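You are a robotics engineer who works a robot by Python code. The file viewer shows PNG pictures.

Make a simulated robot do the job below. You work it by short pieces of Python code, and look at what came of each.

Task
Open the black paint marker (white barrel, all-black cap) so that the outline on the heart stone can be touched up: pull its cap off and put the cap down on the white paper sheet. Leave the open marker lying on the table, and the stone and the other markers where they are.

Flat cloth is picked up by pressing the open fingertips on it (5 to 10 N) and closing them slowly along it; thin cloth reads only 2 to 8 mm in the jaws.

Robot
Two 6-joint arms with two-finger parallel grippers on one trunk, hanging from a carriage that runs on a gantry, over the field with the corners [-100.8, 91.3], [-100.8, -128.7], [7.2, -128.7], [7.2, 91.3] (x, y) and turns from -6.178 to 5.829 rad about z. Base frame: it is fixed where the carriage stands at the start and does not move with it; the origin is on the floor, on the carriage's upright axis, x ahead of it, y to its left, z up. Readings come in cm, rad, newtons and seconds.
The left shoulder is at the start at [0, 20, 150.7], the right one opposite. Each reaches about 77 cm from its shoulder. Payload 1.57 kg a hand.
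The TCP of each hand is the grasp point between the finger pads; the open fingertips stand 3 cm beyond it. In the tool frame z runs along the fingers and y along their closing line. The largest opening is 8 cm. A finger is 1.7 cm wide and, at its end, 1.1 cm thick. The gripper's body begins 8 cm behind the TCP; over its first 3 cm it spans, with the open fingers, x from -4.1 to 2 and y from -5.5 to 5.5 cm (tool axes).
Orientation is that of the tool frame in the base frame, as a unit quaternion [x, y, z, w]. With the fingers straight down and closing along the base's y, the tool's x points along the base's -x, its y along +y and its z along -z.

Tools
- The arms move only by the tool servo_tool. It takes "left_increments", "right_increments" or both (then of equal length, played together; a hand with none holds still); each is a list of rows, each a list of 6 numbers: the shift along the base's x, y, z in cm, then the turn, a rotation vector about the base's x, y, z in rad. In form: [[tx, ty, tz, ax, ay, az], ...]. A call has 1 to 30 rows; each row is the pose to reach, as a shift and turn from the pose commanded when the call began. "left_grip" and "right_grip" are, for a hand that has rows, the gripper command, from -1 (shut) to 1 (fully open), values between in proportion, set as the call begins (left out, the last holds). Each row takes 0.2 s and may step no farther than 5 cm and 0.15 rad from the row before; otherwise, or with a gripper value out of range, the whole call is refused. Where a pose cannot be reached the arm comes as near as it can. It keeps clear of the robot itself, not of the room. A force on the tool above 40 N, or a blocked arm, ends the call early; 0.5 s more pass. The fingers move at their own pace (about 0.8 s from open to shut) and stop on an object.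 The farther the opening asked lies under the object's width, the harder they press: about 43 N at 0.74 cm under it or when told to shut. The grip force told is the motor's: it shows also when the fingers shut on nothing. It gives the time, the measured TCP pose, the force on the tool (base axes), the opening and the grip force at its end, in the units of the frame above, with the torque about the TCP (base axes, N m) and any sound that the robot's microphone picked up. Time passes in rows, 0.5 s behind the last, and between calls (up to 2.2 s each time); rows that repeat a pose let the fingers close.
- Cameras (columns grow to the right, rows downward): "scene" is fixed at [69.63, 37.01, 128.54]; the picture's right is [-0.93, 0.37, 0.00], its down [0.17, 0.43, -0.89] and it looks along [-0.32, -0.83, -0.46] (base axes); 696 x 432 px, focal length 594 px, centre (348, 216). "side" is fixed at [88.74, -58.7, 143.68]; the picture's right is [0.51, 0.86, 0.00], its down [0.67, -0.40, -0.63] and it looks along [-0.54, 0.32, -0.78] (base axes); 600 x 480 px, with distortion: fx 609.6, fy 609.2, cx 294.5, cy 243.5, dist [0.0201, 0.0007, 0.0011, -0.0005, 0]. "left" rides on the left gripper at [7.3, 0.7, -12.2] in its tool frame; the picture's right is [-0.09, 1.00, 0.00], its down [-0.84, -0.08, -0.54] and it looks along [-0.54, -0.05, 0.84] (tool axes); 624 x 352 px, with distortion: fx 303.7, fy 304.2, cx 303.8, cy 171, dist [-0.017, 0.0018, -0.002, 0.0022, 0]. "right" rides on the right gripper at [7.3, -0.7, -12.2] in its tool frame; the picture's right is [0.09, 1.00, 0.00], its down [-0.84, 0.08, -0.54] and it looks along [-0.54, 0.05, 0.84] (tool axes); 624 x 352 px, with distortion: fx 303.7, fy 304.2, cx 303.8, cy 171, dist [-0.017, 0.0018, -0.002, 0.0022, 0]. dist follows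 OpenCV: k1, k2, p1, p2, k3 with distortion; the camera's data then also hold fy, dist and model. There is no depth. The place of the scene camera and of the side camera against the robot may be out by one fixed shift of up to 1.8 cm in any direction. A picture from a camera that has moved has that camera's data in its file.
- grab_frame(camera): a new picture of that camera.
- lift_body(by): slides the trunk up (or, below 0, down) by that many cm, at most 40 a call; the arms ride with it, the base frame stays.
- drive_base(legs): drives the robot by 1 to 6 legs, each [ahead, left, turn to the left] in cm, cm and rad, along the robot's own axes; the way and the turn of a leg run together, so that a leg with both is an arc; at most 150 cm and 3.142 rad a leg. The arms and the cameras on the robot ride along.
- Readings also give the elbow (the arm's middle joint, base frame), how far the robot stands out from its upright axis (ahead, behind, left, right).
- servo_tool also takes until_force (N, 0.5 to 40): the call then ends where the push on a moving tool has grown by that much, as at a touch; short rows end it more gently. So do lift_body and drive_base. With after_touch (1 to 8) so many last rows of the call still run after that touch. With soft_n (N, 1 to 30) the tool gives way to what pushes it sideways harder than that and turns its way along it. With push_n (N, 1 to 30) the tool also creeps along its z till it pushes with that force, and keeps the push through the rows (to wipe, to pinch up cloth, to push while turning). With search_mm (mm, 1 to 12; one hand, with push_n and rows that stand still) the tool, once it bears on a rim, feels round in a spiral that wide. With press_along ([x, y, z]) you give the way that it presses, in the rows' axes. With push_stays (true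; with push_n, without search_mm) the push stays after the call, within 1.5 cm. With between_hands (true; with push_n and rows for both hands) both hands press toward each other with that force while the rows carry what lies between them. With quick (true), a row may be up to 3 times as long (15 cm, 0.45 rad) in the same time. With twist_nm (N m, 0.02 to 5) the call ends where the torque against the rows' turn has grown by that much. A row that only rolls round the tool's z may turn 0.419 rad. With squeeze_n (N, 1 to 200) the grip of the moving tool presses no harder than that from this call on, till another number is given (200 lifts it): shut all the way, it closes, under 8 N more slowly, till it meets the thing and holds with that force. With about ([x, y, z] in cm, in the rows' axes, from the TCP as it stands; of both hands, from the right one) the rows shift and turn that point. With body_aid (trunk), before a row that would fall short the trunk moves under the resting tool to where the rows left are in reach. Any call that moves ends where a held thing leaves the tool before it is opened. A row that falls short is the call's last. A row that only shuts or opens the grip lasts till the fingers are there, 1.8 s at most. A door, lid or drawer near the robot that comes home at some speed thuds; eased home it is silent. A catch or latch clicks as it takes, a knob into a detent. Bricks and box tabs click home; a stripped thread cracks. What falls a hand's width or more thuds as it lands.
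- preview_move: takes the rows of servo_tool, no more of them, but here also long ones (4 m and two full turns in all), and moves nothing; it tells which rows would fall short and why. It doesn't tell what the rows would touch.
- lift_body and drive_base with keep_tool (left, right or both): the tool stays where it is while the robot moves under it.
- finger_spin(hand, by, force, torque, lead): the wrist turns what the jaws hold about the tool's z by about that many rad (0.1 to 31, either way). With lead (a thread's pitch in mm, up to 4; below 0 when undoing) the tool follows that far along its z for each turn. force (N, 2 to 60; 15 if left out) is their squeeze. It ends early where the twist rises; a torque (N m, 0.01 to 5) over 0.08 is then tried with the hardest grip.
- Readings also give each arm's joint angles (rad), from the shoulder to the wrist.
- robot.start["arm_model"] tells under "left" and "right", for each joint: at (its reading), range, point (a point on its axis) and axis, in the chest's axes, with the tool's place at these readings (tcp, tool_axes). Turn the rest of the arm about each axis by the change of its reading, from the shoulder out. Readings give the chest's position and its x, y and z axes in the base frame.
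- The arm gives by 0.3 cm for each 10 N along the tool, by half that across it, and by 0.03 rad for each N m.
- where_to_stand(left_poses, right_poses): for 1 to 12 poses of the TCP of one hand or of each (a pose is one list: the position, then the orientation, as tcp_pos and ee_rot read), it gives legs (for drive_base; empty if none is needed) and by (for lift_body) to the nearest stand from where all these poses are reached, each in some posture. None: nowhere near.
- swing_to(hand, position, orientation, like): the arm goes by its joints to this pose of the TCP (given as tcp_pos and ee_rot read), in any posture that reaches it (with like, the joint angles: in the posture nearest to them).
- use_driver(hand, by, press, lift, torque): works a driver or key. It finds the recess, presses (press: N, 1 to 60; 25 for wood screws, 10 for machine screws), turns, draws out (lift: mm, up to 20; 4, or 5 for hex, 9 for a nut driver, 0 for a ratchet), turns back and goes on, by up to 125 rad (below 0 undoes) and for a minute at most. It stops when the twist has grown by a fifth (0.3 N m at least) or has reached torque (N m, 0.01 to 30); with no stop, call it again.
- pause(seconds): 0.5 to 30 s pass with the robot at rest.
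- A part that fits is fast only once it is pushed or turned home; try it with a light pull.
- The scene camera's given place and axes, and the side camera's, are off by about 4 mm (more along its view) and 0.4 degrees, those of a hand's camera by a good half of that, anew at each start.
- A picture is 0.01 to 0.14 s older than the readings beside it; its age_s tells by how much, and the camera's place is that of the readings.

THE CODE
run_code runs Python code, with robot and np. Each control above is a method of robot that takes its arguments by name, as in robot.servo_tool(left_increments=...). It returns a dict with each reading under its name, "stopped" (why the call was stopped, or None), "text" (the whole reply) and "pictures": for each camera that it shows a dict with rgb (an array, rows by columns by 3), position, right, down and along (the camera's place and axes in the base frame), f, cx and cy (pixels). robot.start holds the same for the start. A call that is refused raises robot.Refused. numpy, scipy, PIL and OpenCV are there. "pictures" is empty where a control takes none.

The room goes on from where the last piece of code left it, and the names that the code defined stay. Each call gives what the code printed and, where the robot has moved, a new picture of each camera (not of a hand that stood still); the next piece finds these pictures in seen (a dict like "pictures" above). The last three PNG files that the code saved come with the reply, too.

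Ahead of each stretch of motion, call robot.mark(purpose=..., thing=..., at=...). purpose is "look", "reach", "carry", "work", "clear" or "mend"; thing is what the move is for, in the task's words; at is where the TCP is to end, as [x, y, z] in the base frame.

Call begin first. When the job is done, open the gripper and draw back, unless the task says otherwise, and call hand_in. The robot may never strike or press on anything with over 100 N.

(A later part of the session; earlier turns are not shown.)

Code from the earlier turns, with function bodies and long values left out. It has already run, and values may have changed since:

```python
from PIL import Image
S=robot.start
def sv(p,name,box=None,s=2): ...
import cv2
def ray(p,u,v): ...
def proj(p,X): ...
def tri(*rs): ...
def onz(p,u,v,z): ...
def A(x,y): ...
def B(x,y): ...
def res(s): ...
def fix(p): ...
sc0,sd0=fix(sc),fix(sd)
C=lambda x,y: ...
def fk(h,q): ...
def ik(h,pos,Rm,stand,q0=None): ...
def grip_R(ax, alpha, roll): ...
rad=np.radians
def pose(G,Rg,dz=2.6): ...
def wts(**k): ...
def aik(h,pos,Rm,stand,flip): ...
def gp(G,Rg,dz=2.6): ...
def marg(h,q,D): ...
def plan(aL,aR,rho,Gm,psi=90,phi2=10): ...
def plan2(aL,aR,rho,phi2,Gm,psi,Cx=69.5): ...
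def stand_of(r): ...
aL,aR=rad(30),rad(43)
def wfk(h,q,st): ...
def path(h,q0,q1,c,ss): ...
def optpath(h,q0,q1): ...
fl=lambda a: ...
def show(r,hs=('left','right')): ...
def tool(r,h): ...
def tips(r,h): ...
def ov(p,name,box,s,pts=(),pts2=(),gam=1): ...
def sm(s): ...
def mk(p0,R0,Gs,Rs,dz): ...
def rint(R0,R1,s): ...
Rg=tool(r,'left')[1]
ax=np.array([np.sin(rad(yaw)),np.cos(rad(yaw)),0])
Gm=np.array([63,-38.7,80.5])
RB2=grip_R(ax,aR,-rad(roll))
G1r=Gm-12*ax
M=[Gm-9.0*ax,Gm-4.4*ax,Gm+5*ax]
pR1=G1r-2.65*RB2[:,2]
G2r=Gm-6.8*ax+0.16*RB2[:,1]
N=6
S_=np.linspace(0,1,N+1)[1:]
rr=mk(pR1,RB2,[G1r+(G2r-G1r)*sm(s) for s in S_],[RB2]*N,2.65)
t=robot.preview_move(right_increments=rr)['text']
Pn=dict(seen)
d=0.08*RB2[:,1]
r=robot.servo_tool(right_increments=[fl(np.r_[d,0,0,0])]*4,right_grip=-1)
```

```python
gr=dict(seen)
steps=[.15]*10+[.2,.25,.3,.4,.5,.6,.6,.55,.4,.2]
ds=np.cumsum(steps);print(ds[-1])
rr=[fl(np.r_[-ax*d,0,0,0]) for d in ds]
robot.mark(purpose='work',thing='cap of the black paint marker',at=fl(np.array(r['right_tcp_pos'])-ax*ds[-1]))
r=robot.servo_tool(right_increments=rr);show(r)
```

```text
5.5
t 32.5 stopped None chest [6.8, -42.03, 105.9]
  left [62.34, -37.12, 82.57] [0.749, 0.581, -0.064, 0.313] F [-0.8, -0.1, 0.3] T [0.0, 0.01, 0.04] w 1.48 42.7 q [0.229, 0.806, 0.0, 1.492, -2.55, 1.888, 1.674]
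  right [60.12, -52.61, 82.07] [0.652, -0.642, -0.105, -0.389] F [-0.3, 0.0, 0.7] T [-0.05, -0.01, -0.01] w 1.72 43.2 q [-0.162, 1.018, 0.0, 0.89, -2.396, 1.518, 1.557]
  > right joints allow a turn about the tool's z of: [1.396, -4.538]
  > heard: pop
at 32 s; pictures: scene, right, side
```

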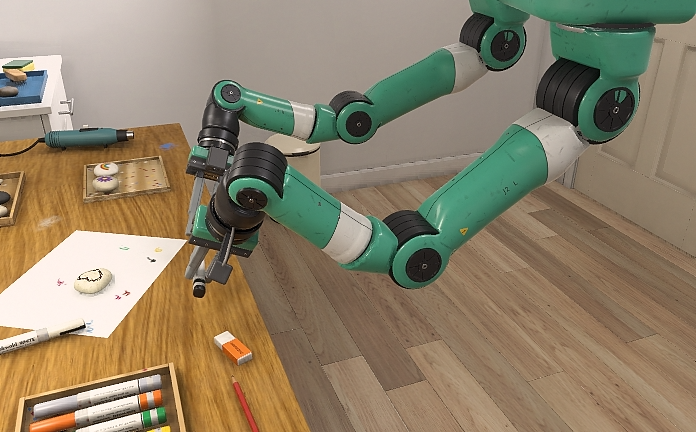

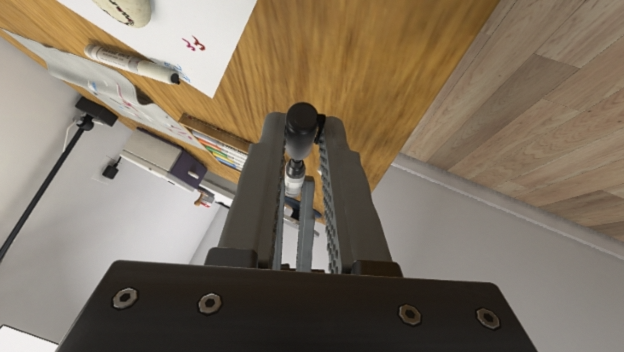

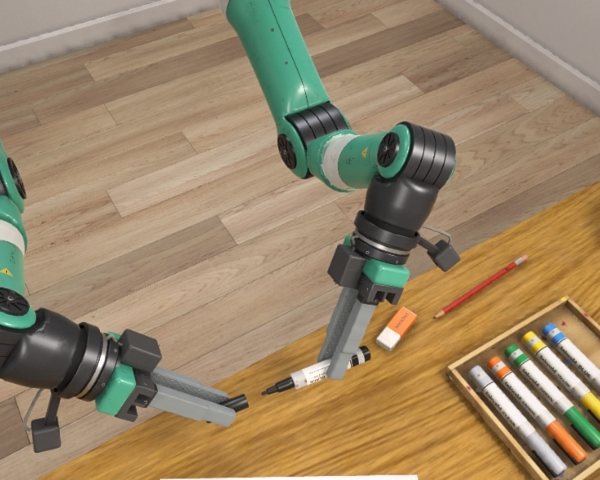

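```python
g=robot.grab_frame(camera='left')['pictures']['left']
ov(g,'a.png',(240,30,380,240),5,M,tips(r,'left'),.7)
ov(fix(seen['side']),'c.png',(180,320,400,460),6,M,tips(r,'left')+tips(r,'right'))
Image.fromarray(np.hstack([gr['right']['rgb'][85:185,255:355],seen['right']['rgb'][85:185,255:355]]).astype(np.uint8)).resize((1400,700),Image.BICUBIC).save('b.png')
st=stand_of(r)
p0,R0=tool(r,'right');G0r=p0+2.65*R0[:,2]
psi=60;axc=np.array([np.sin(rad(psi)),np.cos(rad(psi)),0]);RC=grip_R(axc,aR,0)
GC=np.array([69.5,-57.9,76.6])
N=16;S_=np.linspace(0,1,N+1)[1:]
Gs=[G0r+(GC-G0r)*np.array([sm(s/.88),sm(s/.88),sm((s-.35)/.65)]) for s in S_];Rs=[rint(R0,RC,sm(s/.85)) for s in S_]
for G,Rm in list(zip(Gs,Rs))[1::2]:print(G,*aik('right',*gp(G,Rm,2.65),st,True))
print(*aik('right',*gp(GC-[0,0,1.2],RC,2.65),st,True))
rr=mk(p0,R0,Gs,Rs,2.65)
print(robot.preview_move(right_increments=rr)['text'])
```

```text
[ 61.54 -51.29  80.28] [-0.16  1.02  0.    0.88 -2.4   1.5   1.6 ] 51.5898173670582
[ 62.73 -52.28  80.28] [-0.15  1.02  0.    0.89 -2.43  1.45  1.74] 51.55261625816195
[ 64.36 -53.63  80.26] [-0.16  1.02  0.    0.87 -2.49  1.39  1.93] 51.67207587805327
[ 66.15 -55.11  79.78] [-0.16  1.05  0.    0.81 -2.56  1.3   2.12] 52.16886511265867
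[ 67.79 -56.48  78.86] [-0.17  1.1   0.    0.67 -2.62  1.19  2.28] 53.03492984277815
[ 69.   -57.49  77.81] [-0.18  1.19  0.    0.44 -2.65  1.05  2.36] 53.97478855586483
[ 69.5  -57.9   76.96] None 54.536843893009035
[ 69.5 -57.9  76.6] None 54.60769051757535
None 54.859961303609715
right hand would fall short: row 15, 16 (row 15: the arm is stretched; short by 0.4 cm and 0.0 rad; the last pose is in reach with the trunk moved by -5.0 cm; with body_aid the robot looks for a place from which the rows are in reach)
at 32 s; pictures: scene, side, a.png, c.png, b.png
```

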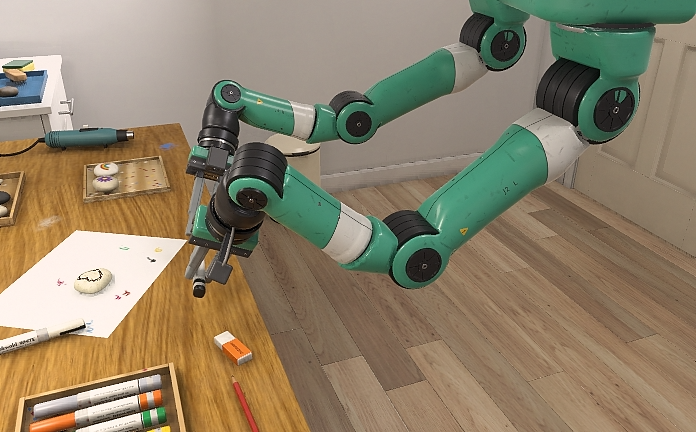

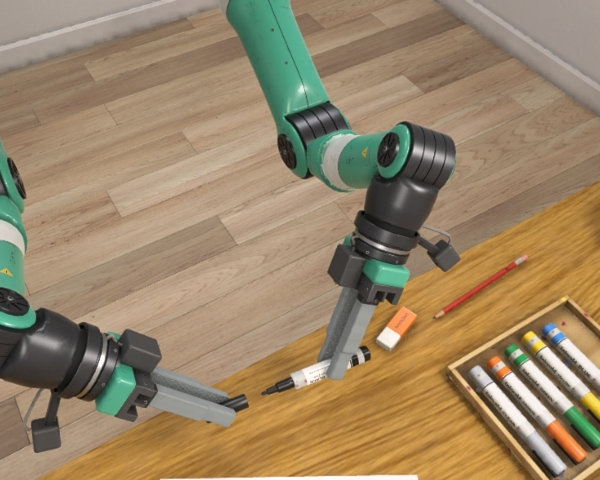

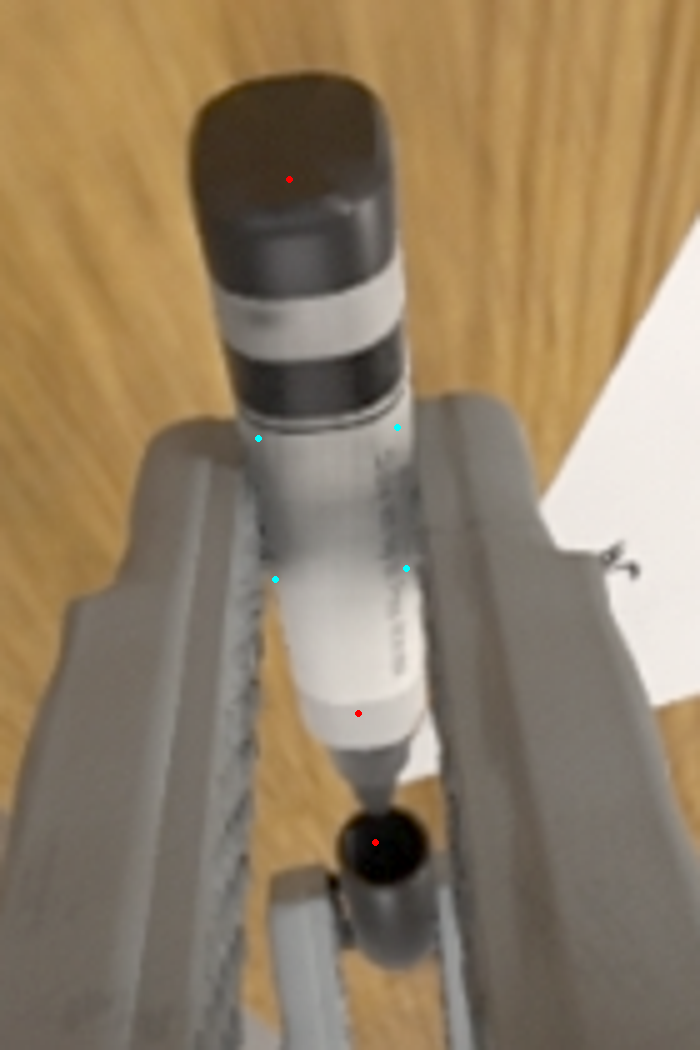

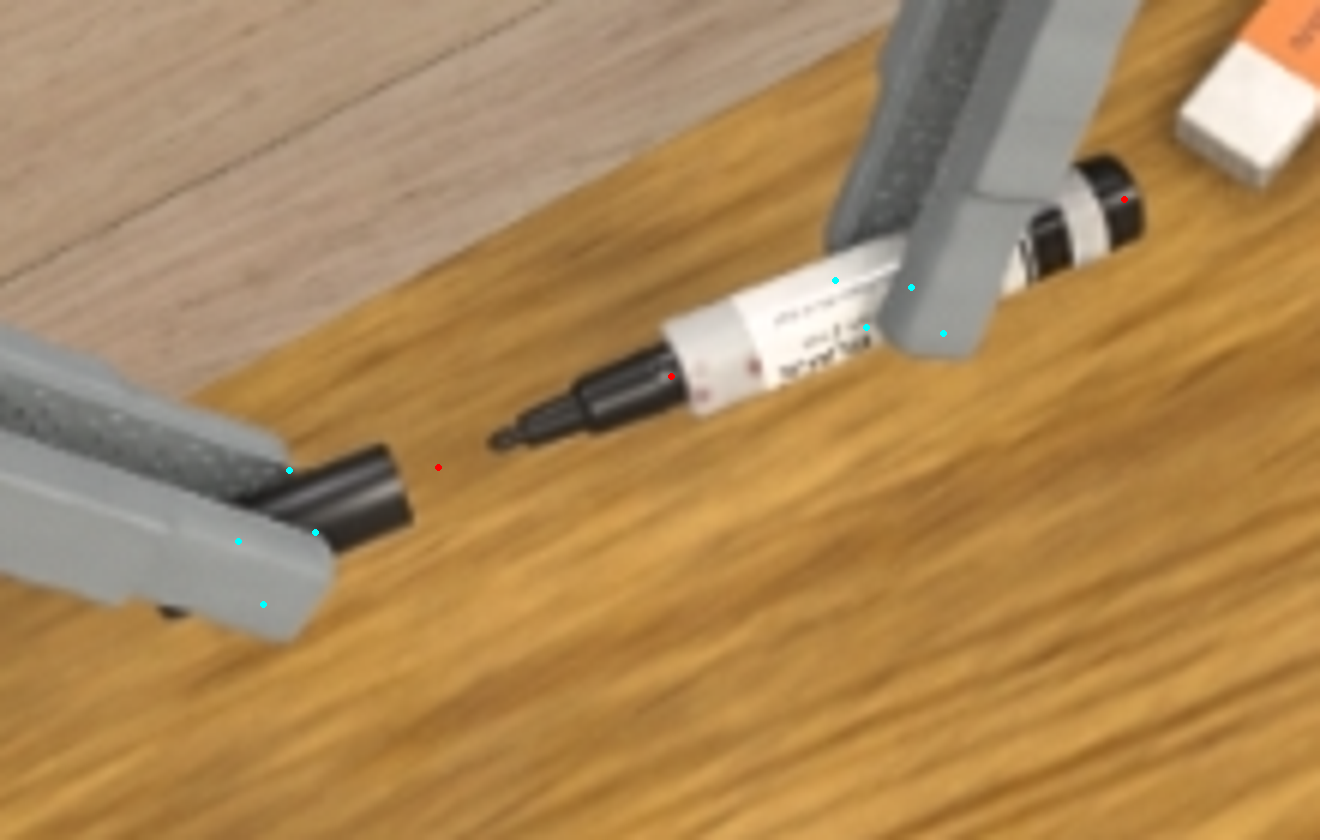

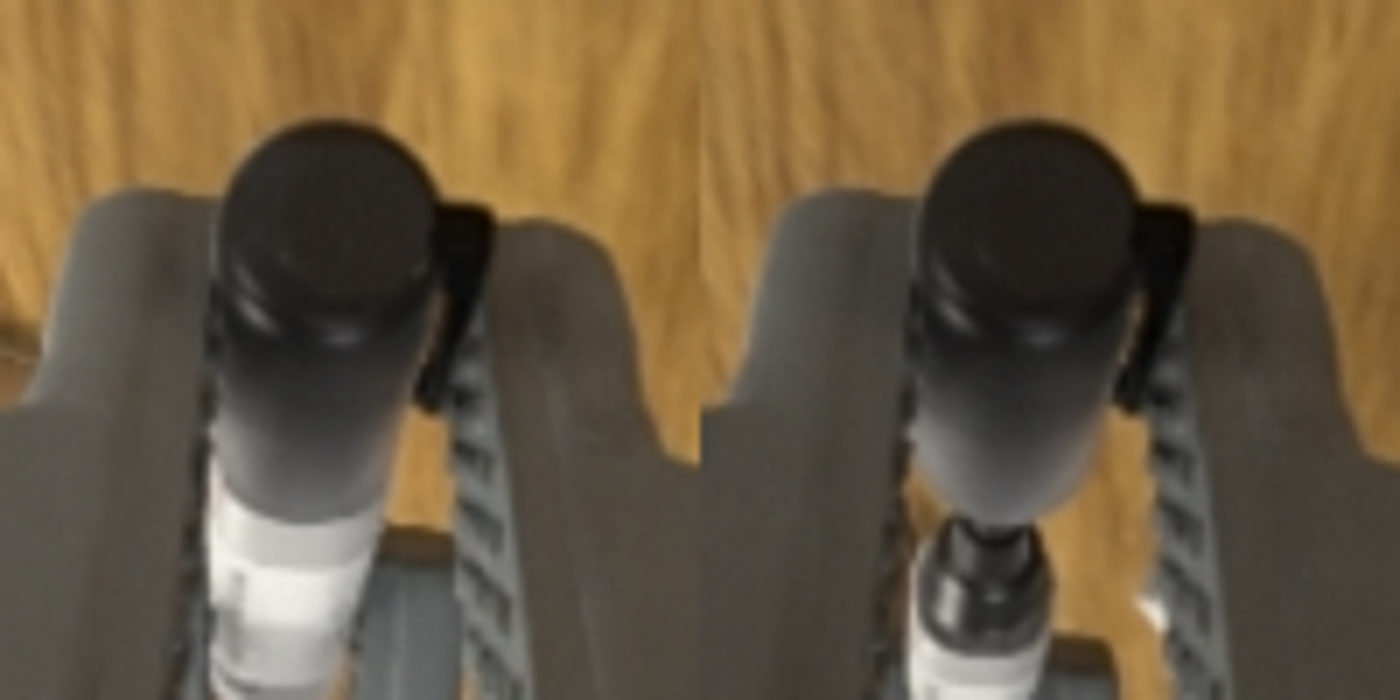

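```python
c0=np.array([62.4,-59.65]);e1=np.array([76.6,-35.74])-c0;e1/=np.linalg.norm(e1);e2=np.array([81.2,-70.9])-c0;e2/=np.linalg.norm(e2)
for psi in (66,70,73):
  axc=np.array([np.sin(rad(psi)),np.cos(rad(psi)),0]);RC=grip_R(axc,aR,0)
  for G in ([69.5,-57.9],[69,-57.8],[68.7,-57.6]):
    print(psi,G,'edge dist',np.round([(G-c0)@e1,(G-c0)@e2],1),*aik('right',*gp(G+[75.7],RC,2.65),st,True),'| up',*aik('right',*gp(np.array(G+[80.])-3*axc,RC,2.65),st,True))
```

```text
66 [69.5, -57.9] edge dist [5.1 5.2] [-0.21  1.14  0.    0.48 -2.74  0.97  2.54] 53.871314310380384 | up [-0.18  0.98  0.    1.   -2.79  1.32  2.66] 50.49278552722606
66 [69, -57.8] edge dist [5.  4.7] [-0.21  1.08  0.    0.61 -2.76  1.03  2.57] 53.37804849165375 | up [-0.18  0.96  0.    1.05 -2.79  1.35  2.67] 49.99115461694275
66 [68.7, -57.6] edge dist [5.  4.4] [-0.21  1.05  0.    0.67 -2.77  1.06  2.59] 53.07326587597282 | up [-0.18  0.95  0.    1.08 -2.79  1.36  2.68] 49.67723148235524
70 [69.5, -57.9] edge dist [5.1 5.2] [-0.23  1.08  0.    0.61 -2.82  1.    2.67] 53.370915153006116 | up [-0.2   0.96  0.    1.06 -2.85  1.33  2.75] 49.86453078472379
70 [69, -57.8] edge dist [5.  4.7] [-0.23  1.04  0.    0.7  -2.83  1.05  2.69] 52.87932137666646 | up [-0.2   0.93  0.    1.11 -2.85  1.35  2.76] 49.364494742116285
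70 [68.7, -57.6] edge dist [5.  4.4] [-0.23  1.02  0.    0.75 -2.84  1.07  2.7 ] 52.578429252172405 | up [-0.21  0.92  0.    1.14 -2.86  1.36  2.77] 49.055101233804166
73 [69.5, -57.9] edge dist [5.1 5.2] [-0.24  1.05  0.    0.67 -2.88  1.02  2.76] 53.059767710576146 | up [-0.22  0.94  0.    1.1  -2.9   1.33  2.82] 49.47285857974262
73 [69, -57.8] edge dist [5.  4.7] [-0.24  1.02  0.    0.75 -2.89  1.06  2.77] 52.5695943174558 | up [-0.22  0.92  0.    1.15 -2.9   1.35  2.83] 48.97428431838336
73 [68.7, -57.6] edge dist [5.  4.4] [-0.25  1.    0.    0.79 -2.89  1.08  2.78] 52.271813002819414 | up [-0.23  0.91  0.    1.17 -2.9   1.36  2.84] 48.668585503513015
at 32 s; pictures: none, as the robot has not moved
```

```python
psi=68;axc=np.array([np.sin(rad(psi)),np.cos(rad(psi)),0]);RC=grip_R(axc,aR,0)
GC=np.array([69.0,-57.8,76.5])
Gs=[G0r+(GC-G0r)*np.array([sm(s/.88),sm(s/.88),sm((s-.35)/.65)]) for s in S_];Rs=[rint(R0,RC,sm(s/.85)) for s in S_]
rr=mk(p0,R0,Gs,Rs,2.65)
t=robot.preview_move(right_increments=rr)['text'];print(t)
if 'every row' in t:
    robot.mark(purpose='carry',thing='cap of the black paint marker',at=fl(GC-[0,0,.65]-2.65*RC[:,2]))
    r=robot.servo_tool(right_increments=rr);show(r)
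    if r['stopped'] is None and 'out of reach' not in r['text']:
        r=robot.servo_tool(right_increments=[[0,0,-.1*(i+1),0,0,0] for i in range(14)],until_force=2.5);show(r)
```

```text
every row is in reach
t 36.0 stopped None chest [6.8, -42.03, 105.9]
  left [62.34, -37.12, 82.57] [0.749, 0.581, -0.064, 0.313] F [0.5, 0.4, 0.1] T [0.0, 0.01, 0.03] w 1.48 43.1 q [0.229, 0.808, 0.0, 1.492, -2.55, 1.888, 1.674]
  right [67.3, -58.41, 78.44] [-0.178, 0.914, 0.068, 0.358] F [0.5, 0.3, 0.1] T [-0.01, 0.01, -0.01] w 1.72 43.1 q [-0.22, 1.061, 0.0, 0.698, -2.813, 1.084, 2.651]
  > right joints allow a turn about the tool's z of: [0.349, -5.585]
t 38.4 stopped stopped in row 10 (right hand): the force on the tool changed by as much as was asked; the commanded pose now lies on the row's line, as far along as the tool got chest [6.81, -42.03, 105.89]
  left [62.34, -37.12, 82.56] [0.749, 0.581, -0.064, 0.313] F [0.2, -0.2, 0.1] T [-0.02, 0.0, -0.01] w 1.48 42.9 q [0.229, 0.806, 0.0, 1.492, -2.55, 1.888, 1.676]
  right [67.36, -58.49, 77.9] [-0.178, 0.914, 0.068, 0.359] F [-0.1, -0.3, 0.5] T [0.01, 0.02, -0.04] w 1.72 43.4 q [-0.218, 1.058, 0.0, 0.674, -2.808, 1.059, 2.641]
  > right joints allow a turn about the tool's z of: [0.349, -5.585]
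  > stopped in row 10 (right hand): the force on the tool changed by as much as was asked; the commanded pose now lies on the row's line, as far along as the tool got
at 38 s; pictures: scene, right, side
```

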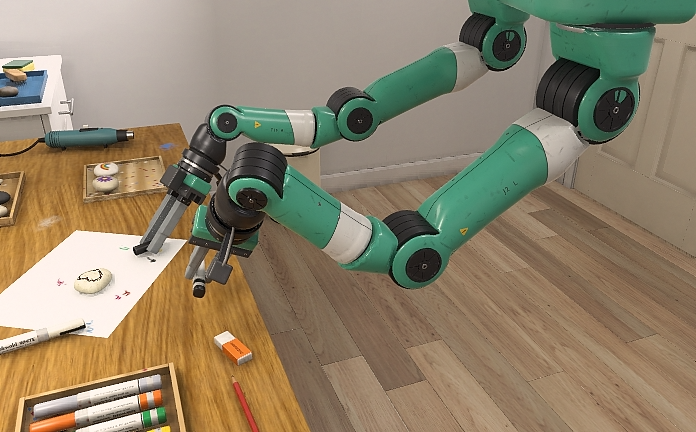

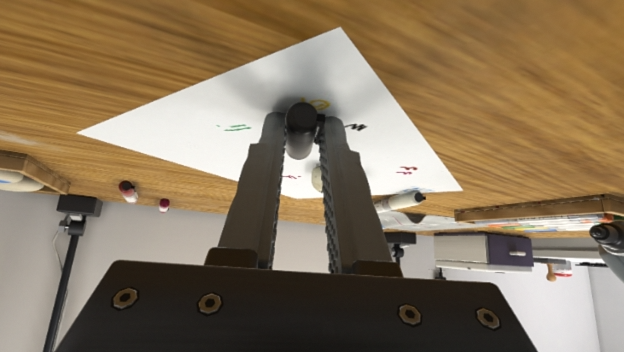

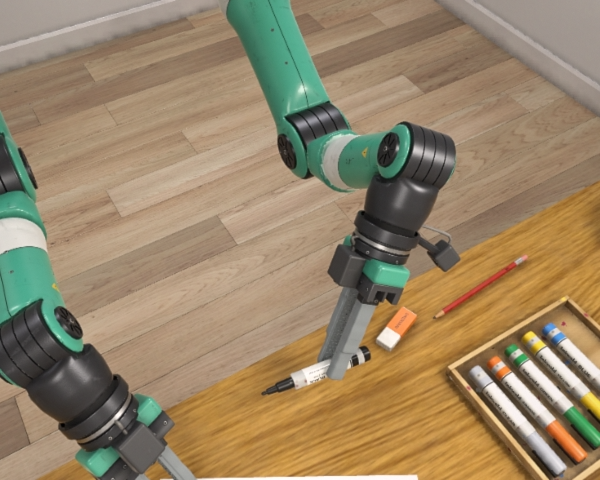

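```python
p0,R0=tool(r,'right');G0r=p0+2.65*R0[:,2]
RD=grip_R([np.sin(rad(62)),np.cos(rad(62)),0],aR,0);GD=G0r-3.5*axc+[0,0,6]
N=7;S_=np.linspace(0,1,N+1)[1:]
rr=[[0,0,0,0,0,0]]*4+mk(p0,R0,[G0r+(GD-G0r)*sm(s) for s in S_],[rint(R0,RD,sm((s-.3)/.7)) for s in S_],2.65)
t=robot.preview_move(right_increments=rr)['text'];print(t)
if 'every row' in t:
    robot.mark(purpose='clear',thing='cap of the black paint marker',at=fl(GD-2.65*RD[:,2]))
    r=robot.servo_tool(right_increments=rr,right_grip=0.05);show(r)
```

```text
every row is in reach
t 45.9 stopped None chest [6.81, -42.03, 105.9]
  left [62.35, -37.12, 82.58] [0.749, 0.581, -0.064, 0.313] F [-0.2, 0.5, -0.1] T [-0.03, -0.01, 0.01] w 1.48 43.2 q [0.229, 0.806, 0.0, 1.492, -2.55, 1.888, 1.676]
  right [64.24, -60.12, 83.86] [-0.226, 0.902, 0.089, 0.356] F [-0.2, -0.3, -0.3] T [-0.01, 0.02, 0.01] w 4.21 0.0 q [-0.154, 0.997, 0.0, 1.063, -2.737, 1.421, 2.602]
  > right joints allow a turn about the tool's z of: [0.349, -5.585]
at 46 s; pictures: scene, right, side
```

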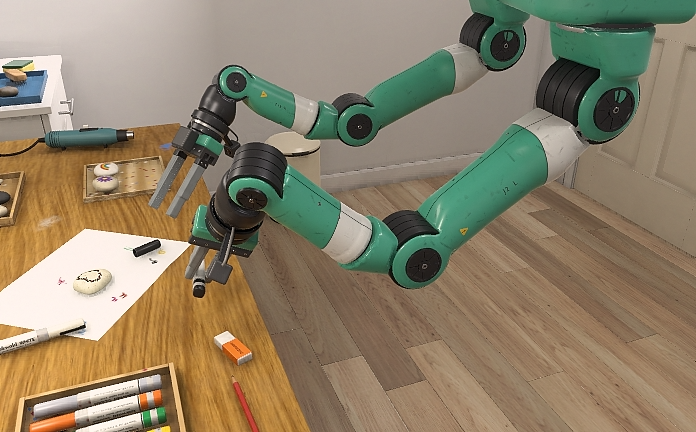

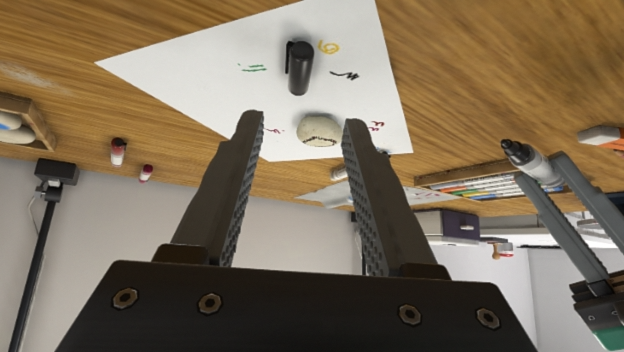

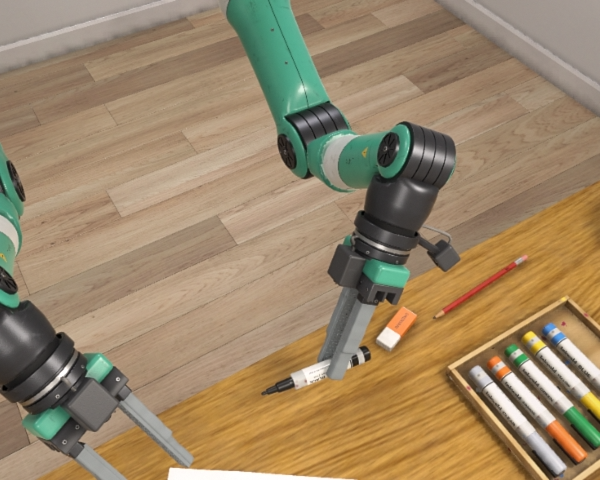

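```python
print(r['text'])
now=dict(seen)
a=np.asarray(S['pictures']['scene']['rgb'])[215:360,0:215];b=np.asarray(now['scene']['rgb'])[215:360,0:215]
Image.fromarray(np.vstack([a,b]).astype(np.uint8)).resize((215*5,290*5),Image.BICUBIC).save('a.png')
ov(now['right'],'b.png',(220,0,420,170),6,gam=.7)
print('corner before/after',onz(sd0,160,479,75),onz(sd0,169,468,75))
g0=cv2.cvtColor(np.asarray(S['pictures']['scene']['rgb']).astype(np.uint8),cv2.COLOR_RGB2GRAY);g1=cv2.cvtColor(np.asarray(now['scene']['rgb']).astype(np.uint8),cv2.COLOR_RGB2GRAY)
for n,(x0,y0,x1,y1) in {'stone':(72,265,115,296),'white marker':(30,316,88,342),'eraser':(212,329,255,366)}.items():
    m=cv2.matchTemplate(g1[y0-10:y1+10,x0-10:x1+10],g0[y0:y1,x0:x1],cv2.TM_CCOEFF_NORMED);_,v,_,l=cv2.minMaxLoc(m)
    u,w=(x0+x1)/2,(y0+y1)/2;print(n,round(v,2),l[0]-10,l[1]-10,onz(sc0,u+l[0]-10,w+l[1]-10,76)-onz(sc0,u,w,76))
```

```text
time: 45.9
left_tcp_pos: [62.35, -37.12, 82.58]
left_ee_rot: [0.749, 0.581, -0.064, 0.313]
left_wrist_force: [-0.2, 0.5, -0.1]
left_torque: [-0.03, -0.01, 0.01]
left_width: 1.48
left_finger_force: 43.2
left_joint angles: [0.229, 0.806, 0.0, 1.492, -2.55, 1.888, 1.676]
left_elbow: [36.12, -23.88, 87.44]
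right_tcp_pos: [64.24, -60.12, 83.86]
right_ee_rot: [-0.226, 0.902, 0.089, 0.356]
right_wrist_force: [-0.2, -0.3, -0.3]
right_torque: [-0.01, 0.02, 0.01]
right_width: 4.21
right_finger_force: 0.0
right_joint angles: [-0.154, 0.997, 0.0, 1.063, -2.737, 1.421, 2.602]
right_elbow: [28.51, -64.52, 91.96]
right joints allow a turn about the tool's z of: [0.349, -5.585]
trunk travel left (down, up): [-13.8, 49.8]
robot x, y, heading: [7.0, -41.96, -0.272]
stands out: [64.2, 9.4, 34.7, 27.2]
chest position: [6.81, -42.03, 105.9]
chest axes: [[0.9626, -0.2708, 0.0001], [0.2708, 0.9626, 0.0], [0.0, 0.0, 1.0]]
corner before/after [ 62.48 -59.78  75.  ] [ 61.89 -58.47  75.  ]
stone 0.7 -1 0 [ 0.15 -0.06  0.  ]
white marker 0.93 0 0 [0. 0. 0.]
eraser 0.98 0 0 [0. 0. 0.]
at 46 s; pictures: a.png, b.png
```

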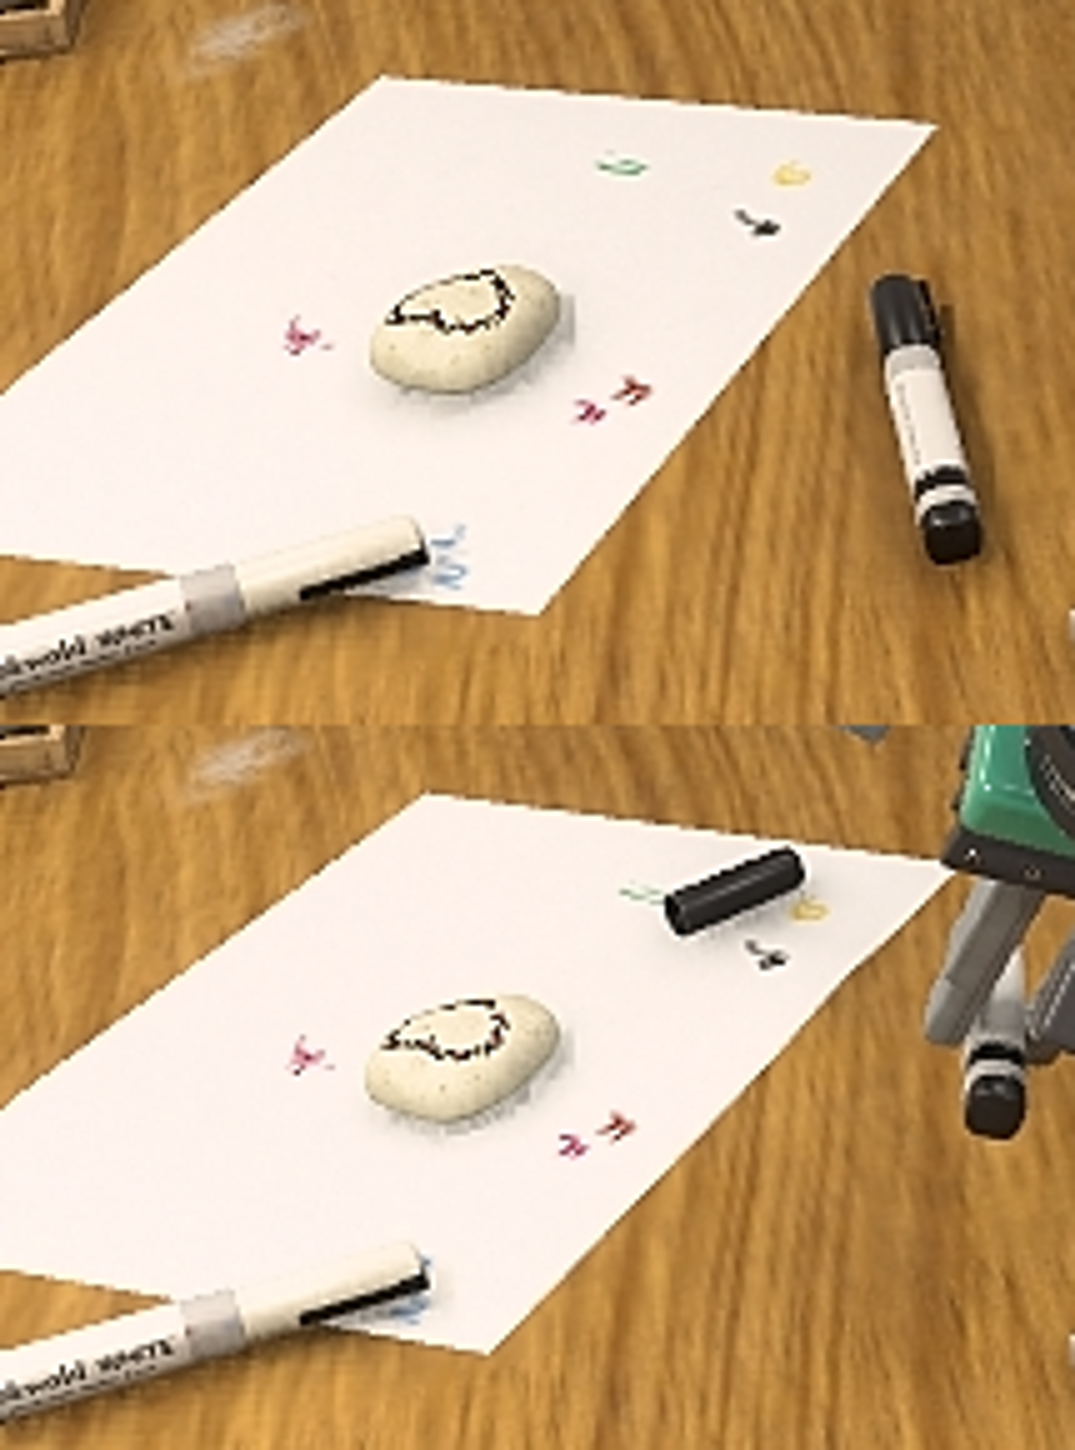

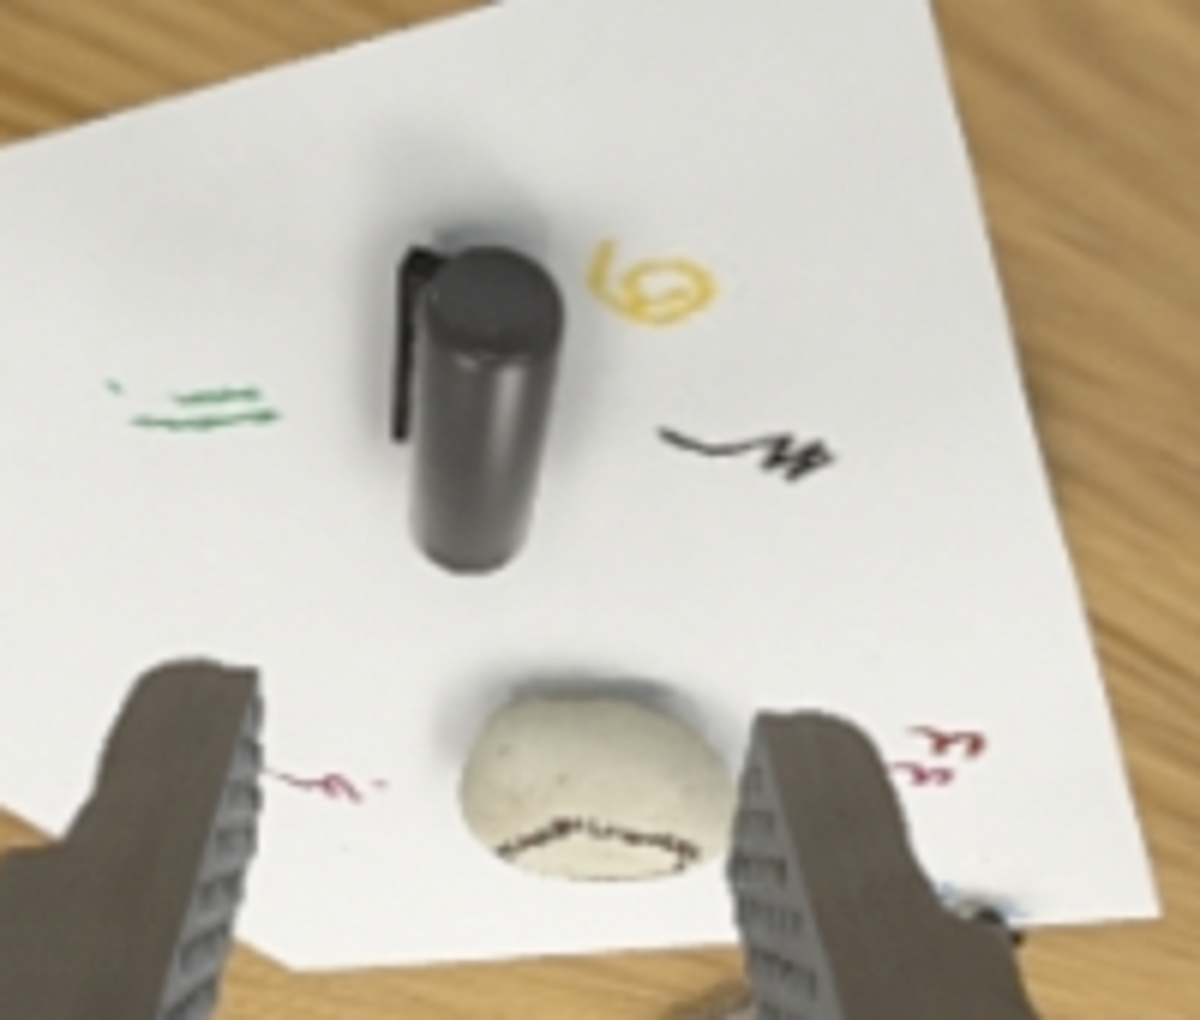

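```python
p0,R0=tool(r,'left');G0=p0+2.55*R0[:,2]
pE=np.array([64.8,-37.4,78.55]);GE=pE+2.55*Rg[:,2]
N=10;S_=np.linspace(0,1,N+1)[1:]
Gs=[G0+(GE-G0)*np.array([sm(s/.8),sm(s/.8),sm(s)]) for s in S_];Rs=[rint(R0,Rg,sm(s/.8)) for s in S_]
rl=mk(p0,R0,Gs,Rs,2.55)
t=robot.preview_move(left_increments=rl)['text'];print(t)
if 'every row' in t:
    robot.mark(purpose='carry',thing='open black paint marker',at=[64.8,-37.4,78.1])
    r=robot.servo_tool(left_increments=rl);show(r)
    if r['stopped'] is None and 'out of reach' not in r['text']:
        r=robot.servo_tool(left_increments=[[0,0,-.1*(i+1),0,0,0] for i in range(11)],until_force=2.5);show(r)
```

```text
every row is in reach
t 48.4 stopped None chest [6.79, -42.03, 105.9]
  left [64.62, -37.35, 78.5] [0.687, 0.679, -0.172, 0.192] F [0.1, 0.1, -0.6] T [-0.02, 0.01, -0.02] w 1.48 42.9 q [0.211, 1.091, 0.0, 0.754, -2.611, 1.754, 1.744]
  right [64.22, -60.11, 83.84] [-0.226, 0.902, 0.089, 0.356] F [0.2, -0.4, 0.2] T [-0.01, 0.02, -0.01] w 4.21 0.0 q [-0.154, 0.997, 0.0, 1.063, -2.735, 1.419, 2.602]
  > left joints allow a turn about the tool's z of: [4.712, -1.222]
t 50.3 stopped stopped in row 7 (left hand): the force on the tool changed by as much as was asked; the commanded pose now lies on the row's line, as far along as the tool got chest [6.81, -42.03, 105.89]
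  left [64.61, -37.34, 78.02] [0.687, 0.678, -0.174, 0.192] F [0.3, -0.2, 0.1] T [-0.03, 0.02, -0.03] w 1.48 42.5 q [0.213, 1.087, 0.0, 0.745, -2.613, 1.744, 1.735]
  right [64.24, -60.1, 83.84] [-0.226, 0.902, 0.089, 0.356] F [0.6, 0.3, 0.2] T [0.01, 0.0, 0.0] w 4.21 0.0 q [-0.154, 0.997, 0.0, 1.063, -2.735, 1.419, 2.602]
  > left joints allow a turn about the tool's z of: [4.712, -1.222]
  > stopped in row 7 (left hand): the force on the tool changed by as much as was asked; the commanded pose now lies on the row's line, as far along as the tool got
at 50 s; pictures: scene, left, side
```

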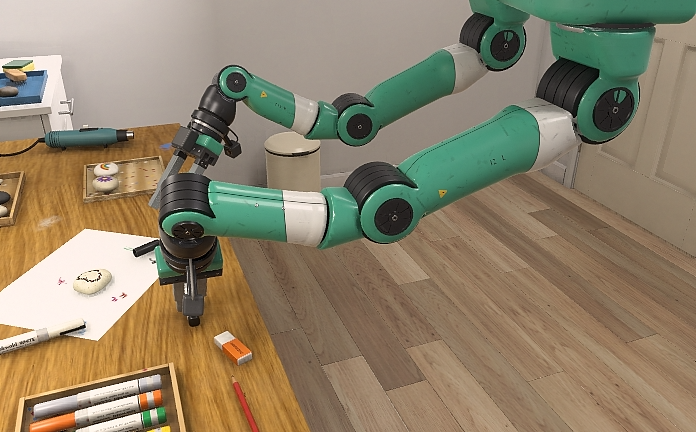

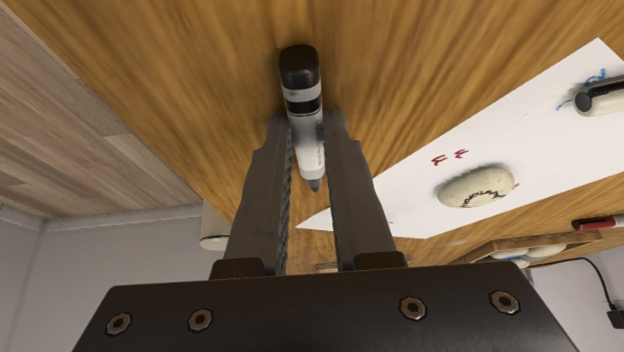

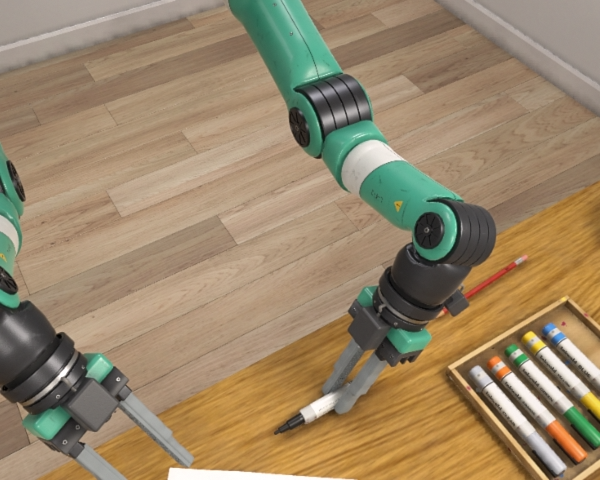

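```python
robot.mark(purpose='clear',thing='open black paint marker',at=[64.6,-37.3,93.1])
r=robot.servo_tool(left_increments=[[0,0,z,0,0,0] for z in (.05,.1,.15,.2)],left_grip=0.05);show(r)
if r['left_width']>3.5:
    r=robot.lift_body(by=15);show(r)
```

```text
t 51.7 stopped None chest [6.81, -42.03, 105.9]
  left [64.79, -37.34, 78.25] [0.687, 0.678, -0.174, 0.192] F [-0.3, -0.7, -0.5] T [-0.01, 0.01, -0.04] w 4.2 0.1 q [0.211, 1.096, 0.0, 0.735, -2.613, 1.742, 1.735]
  right [64.24, -60.1, 83.84] [-0.226, 0.902, 0.089, 0.356] F [-0.1, 0.3, 0.6] T [-0.01, -0.01, -0.03] w 4.21 0.1 q [-0.154, 0.997, 0.0, 1.063, -2.735, 1.419, 2.602]
  > left joints allow a turn about the tool's z of: [4.712, -1.222]
t 54.0 stopped None chest [6.89, -42.03, 120.82]
  left [64.6, -37.34, 93.21] [0.687, 0.678, -0.174, 0.192] F [-0.2, -0.5, -0.2] T [-0.01, 0.02, -0.01] w 4.2 0.1 q [0.213, 1.094, 0.0, 0.738, -2.613, 1.745, 1.737]
  right [64.13, -60.04, 98.59] [-0.226, 0.903, 0.089, 0.355] F [-0.1, -0.7, 1.3] T [-0.02, -0.03, 0.01] w 4.21 0.1 q [-0.154, 0.997, 0.0, 1.061, -2.735, 1.419, 2.602]
at 54 s; pictures: scene, right, left, side
```

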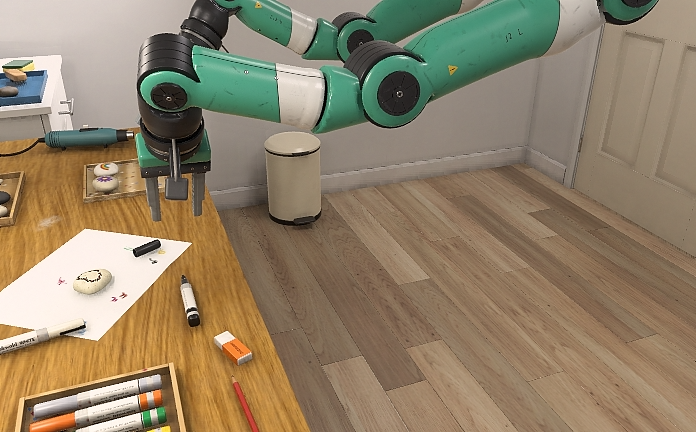

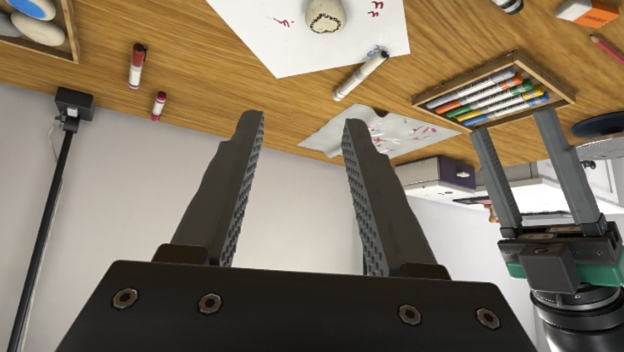

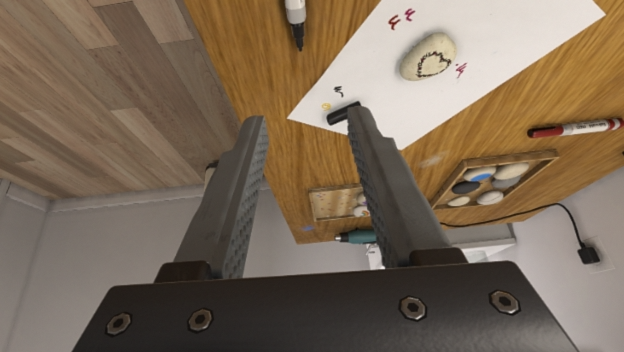

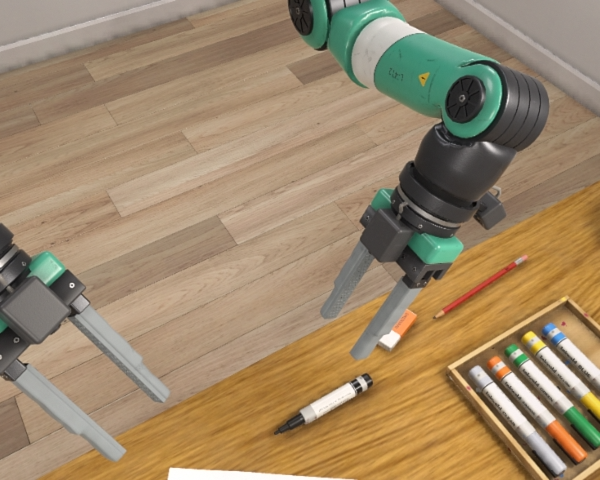

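Request:
hand_in()

```text
Handed in.
```

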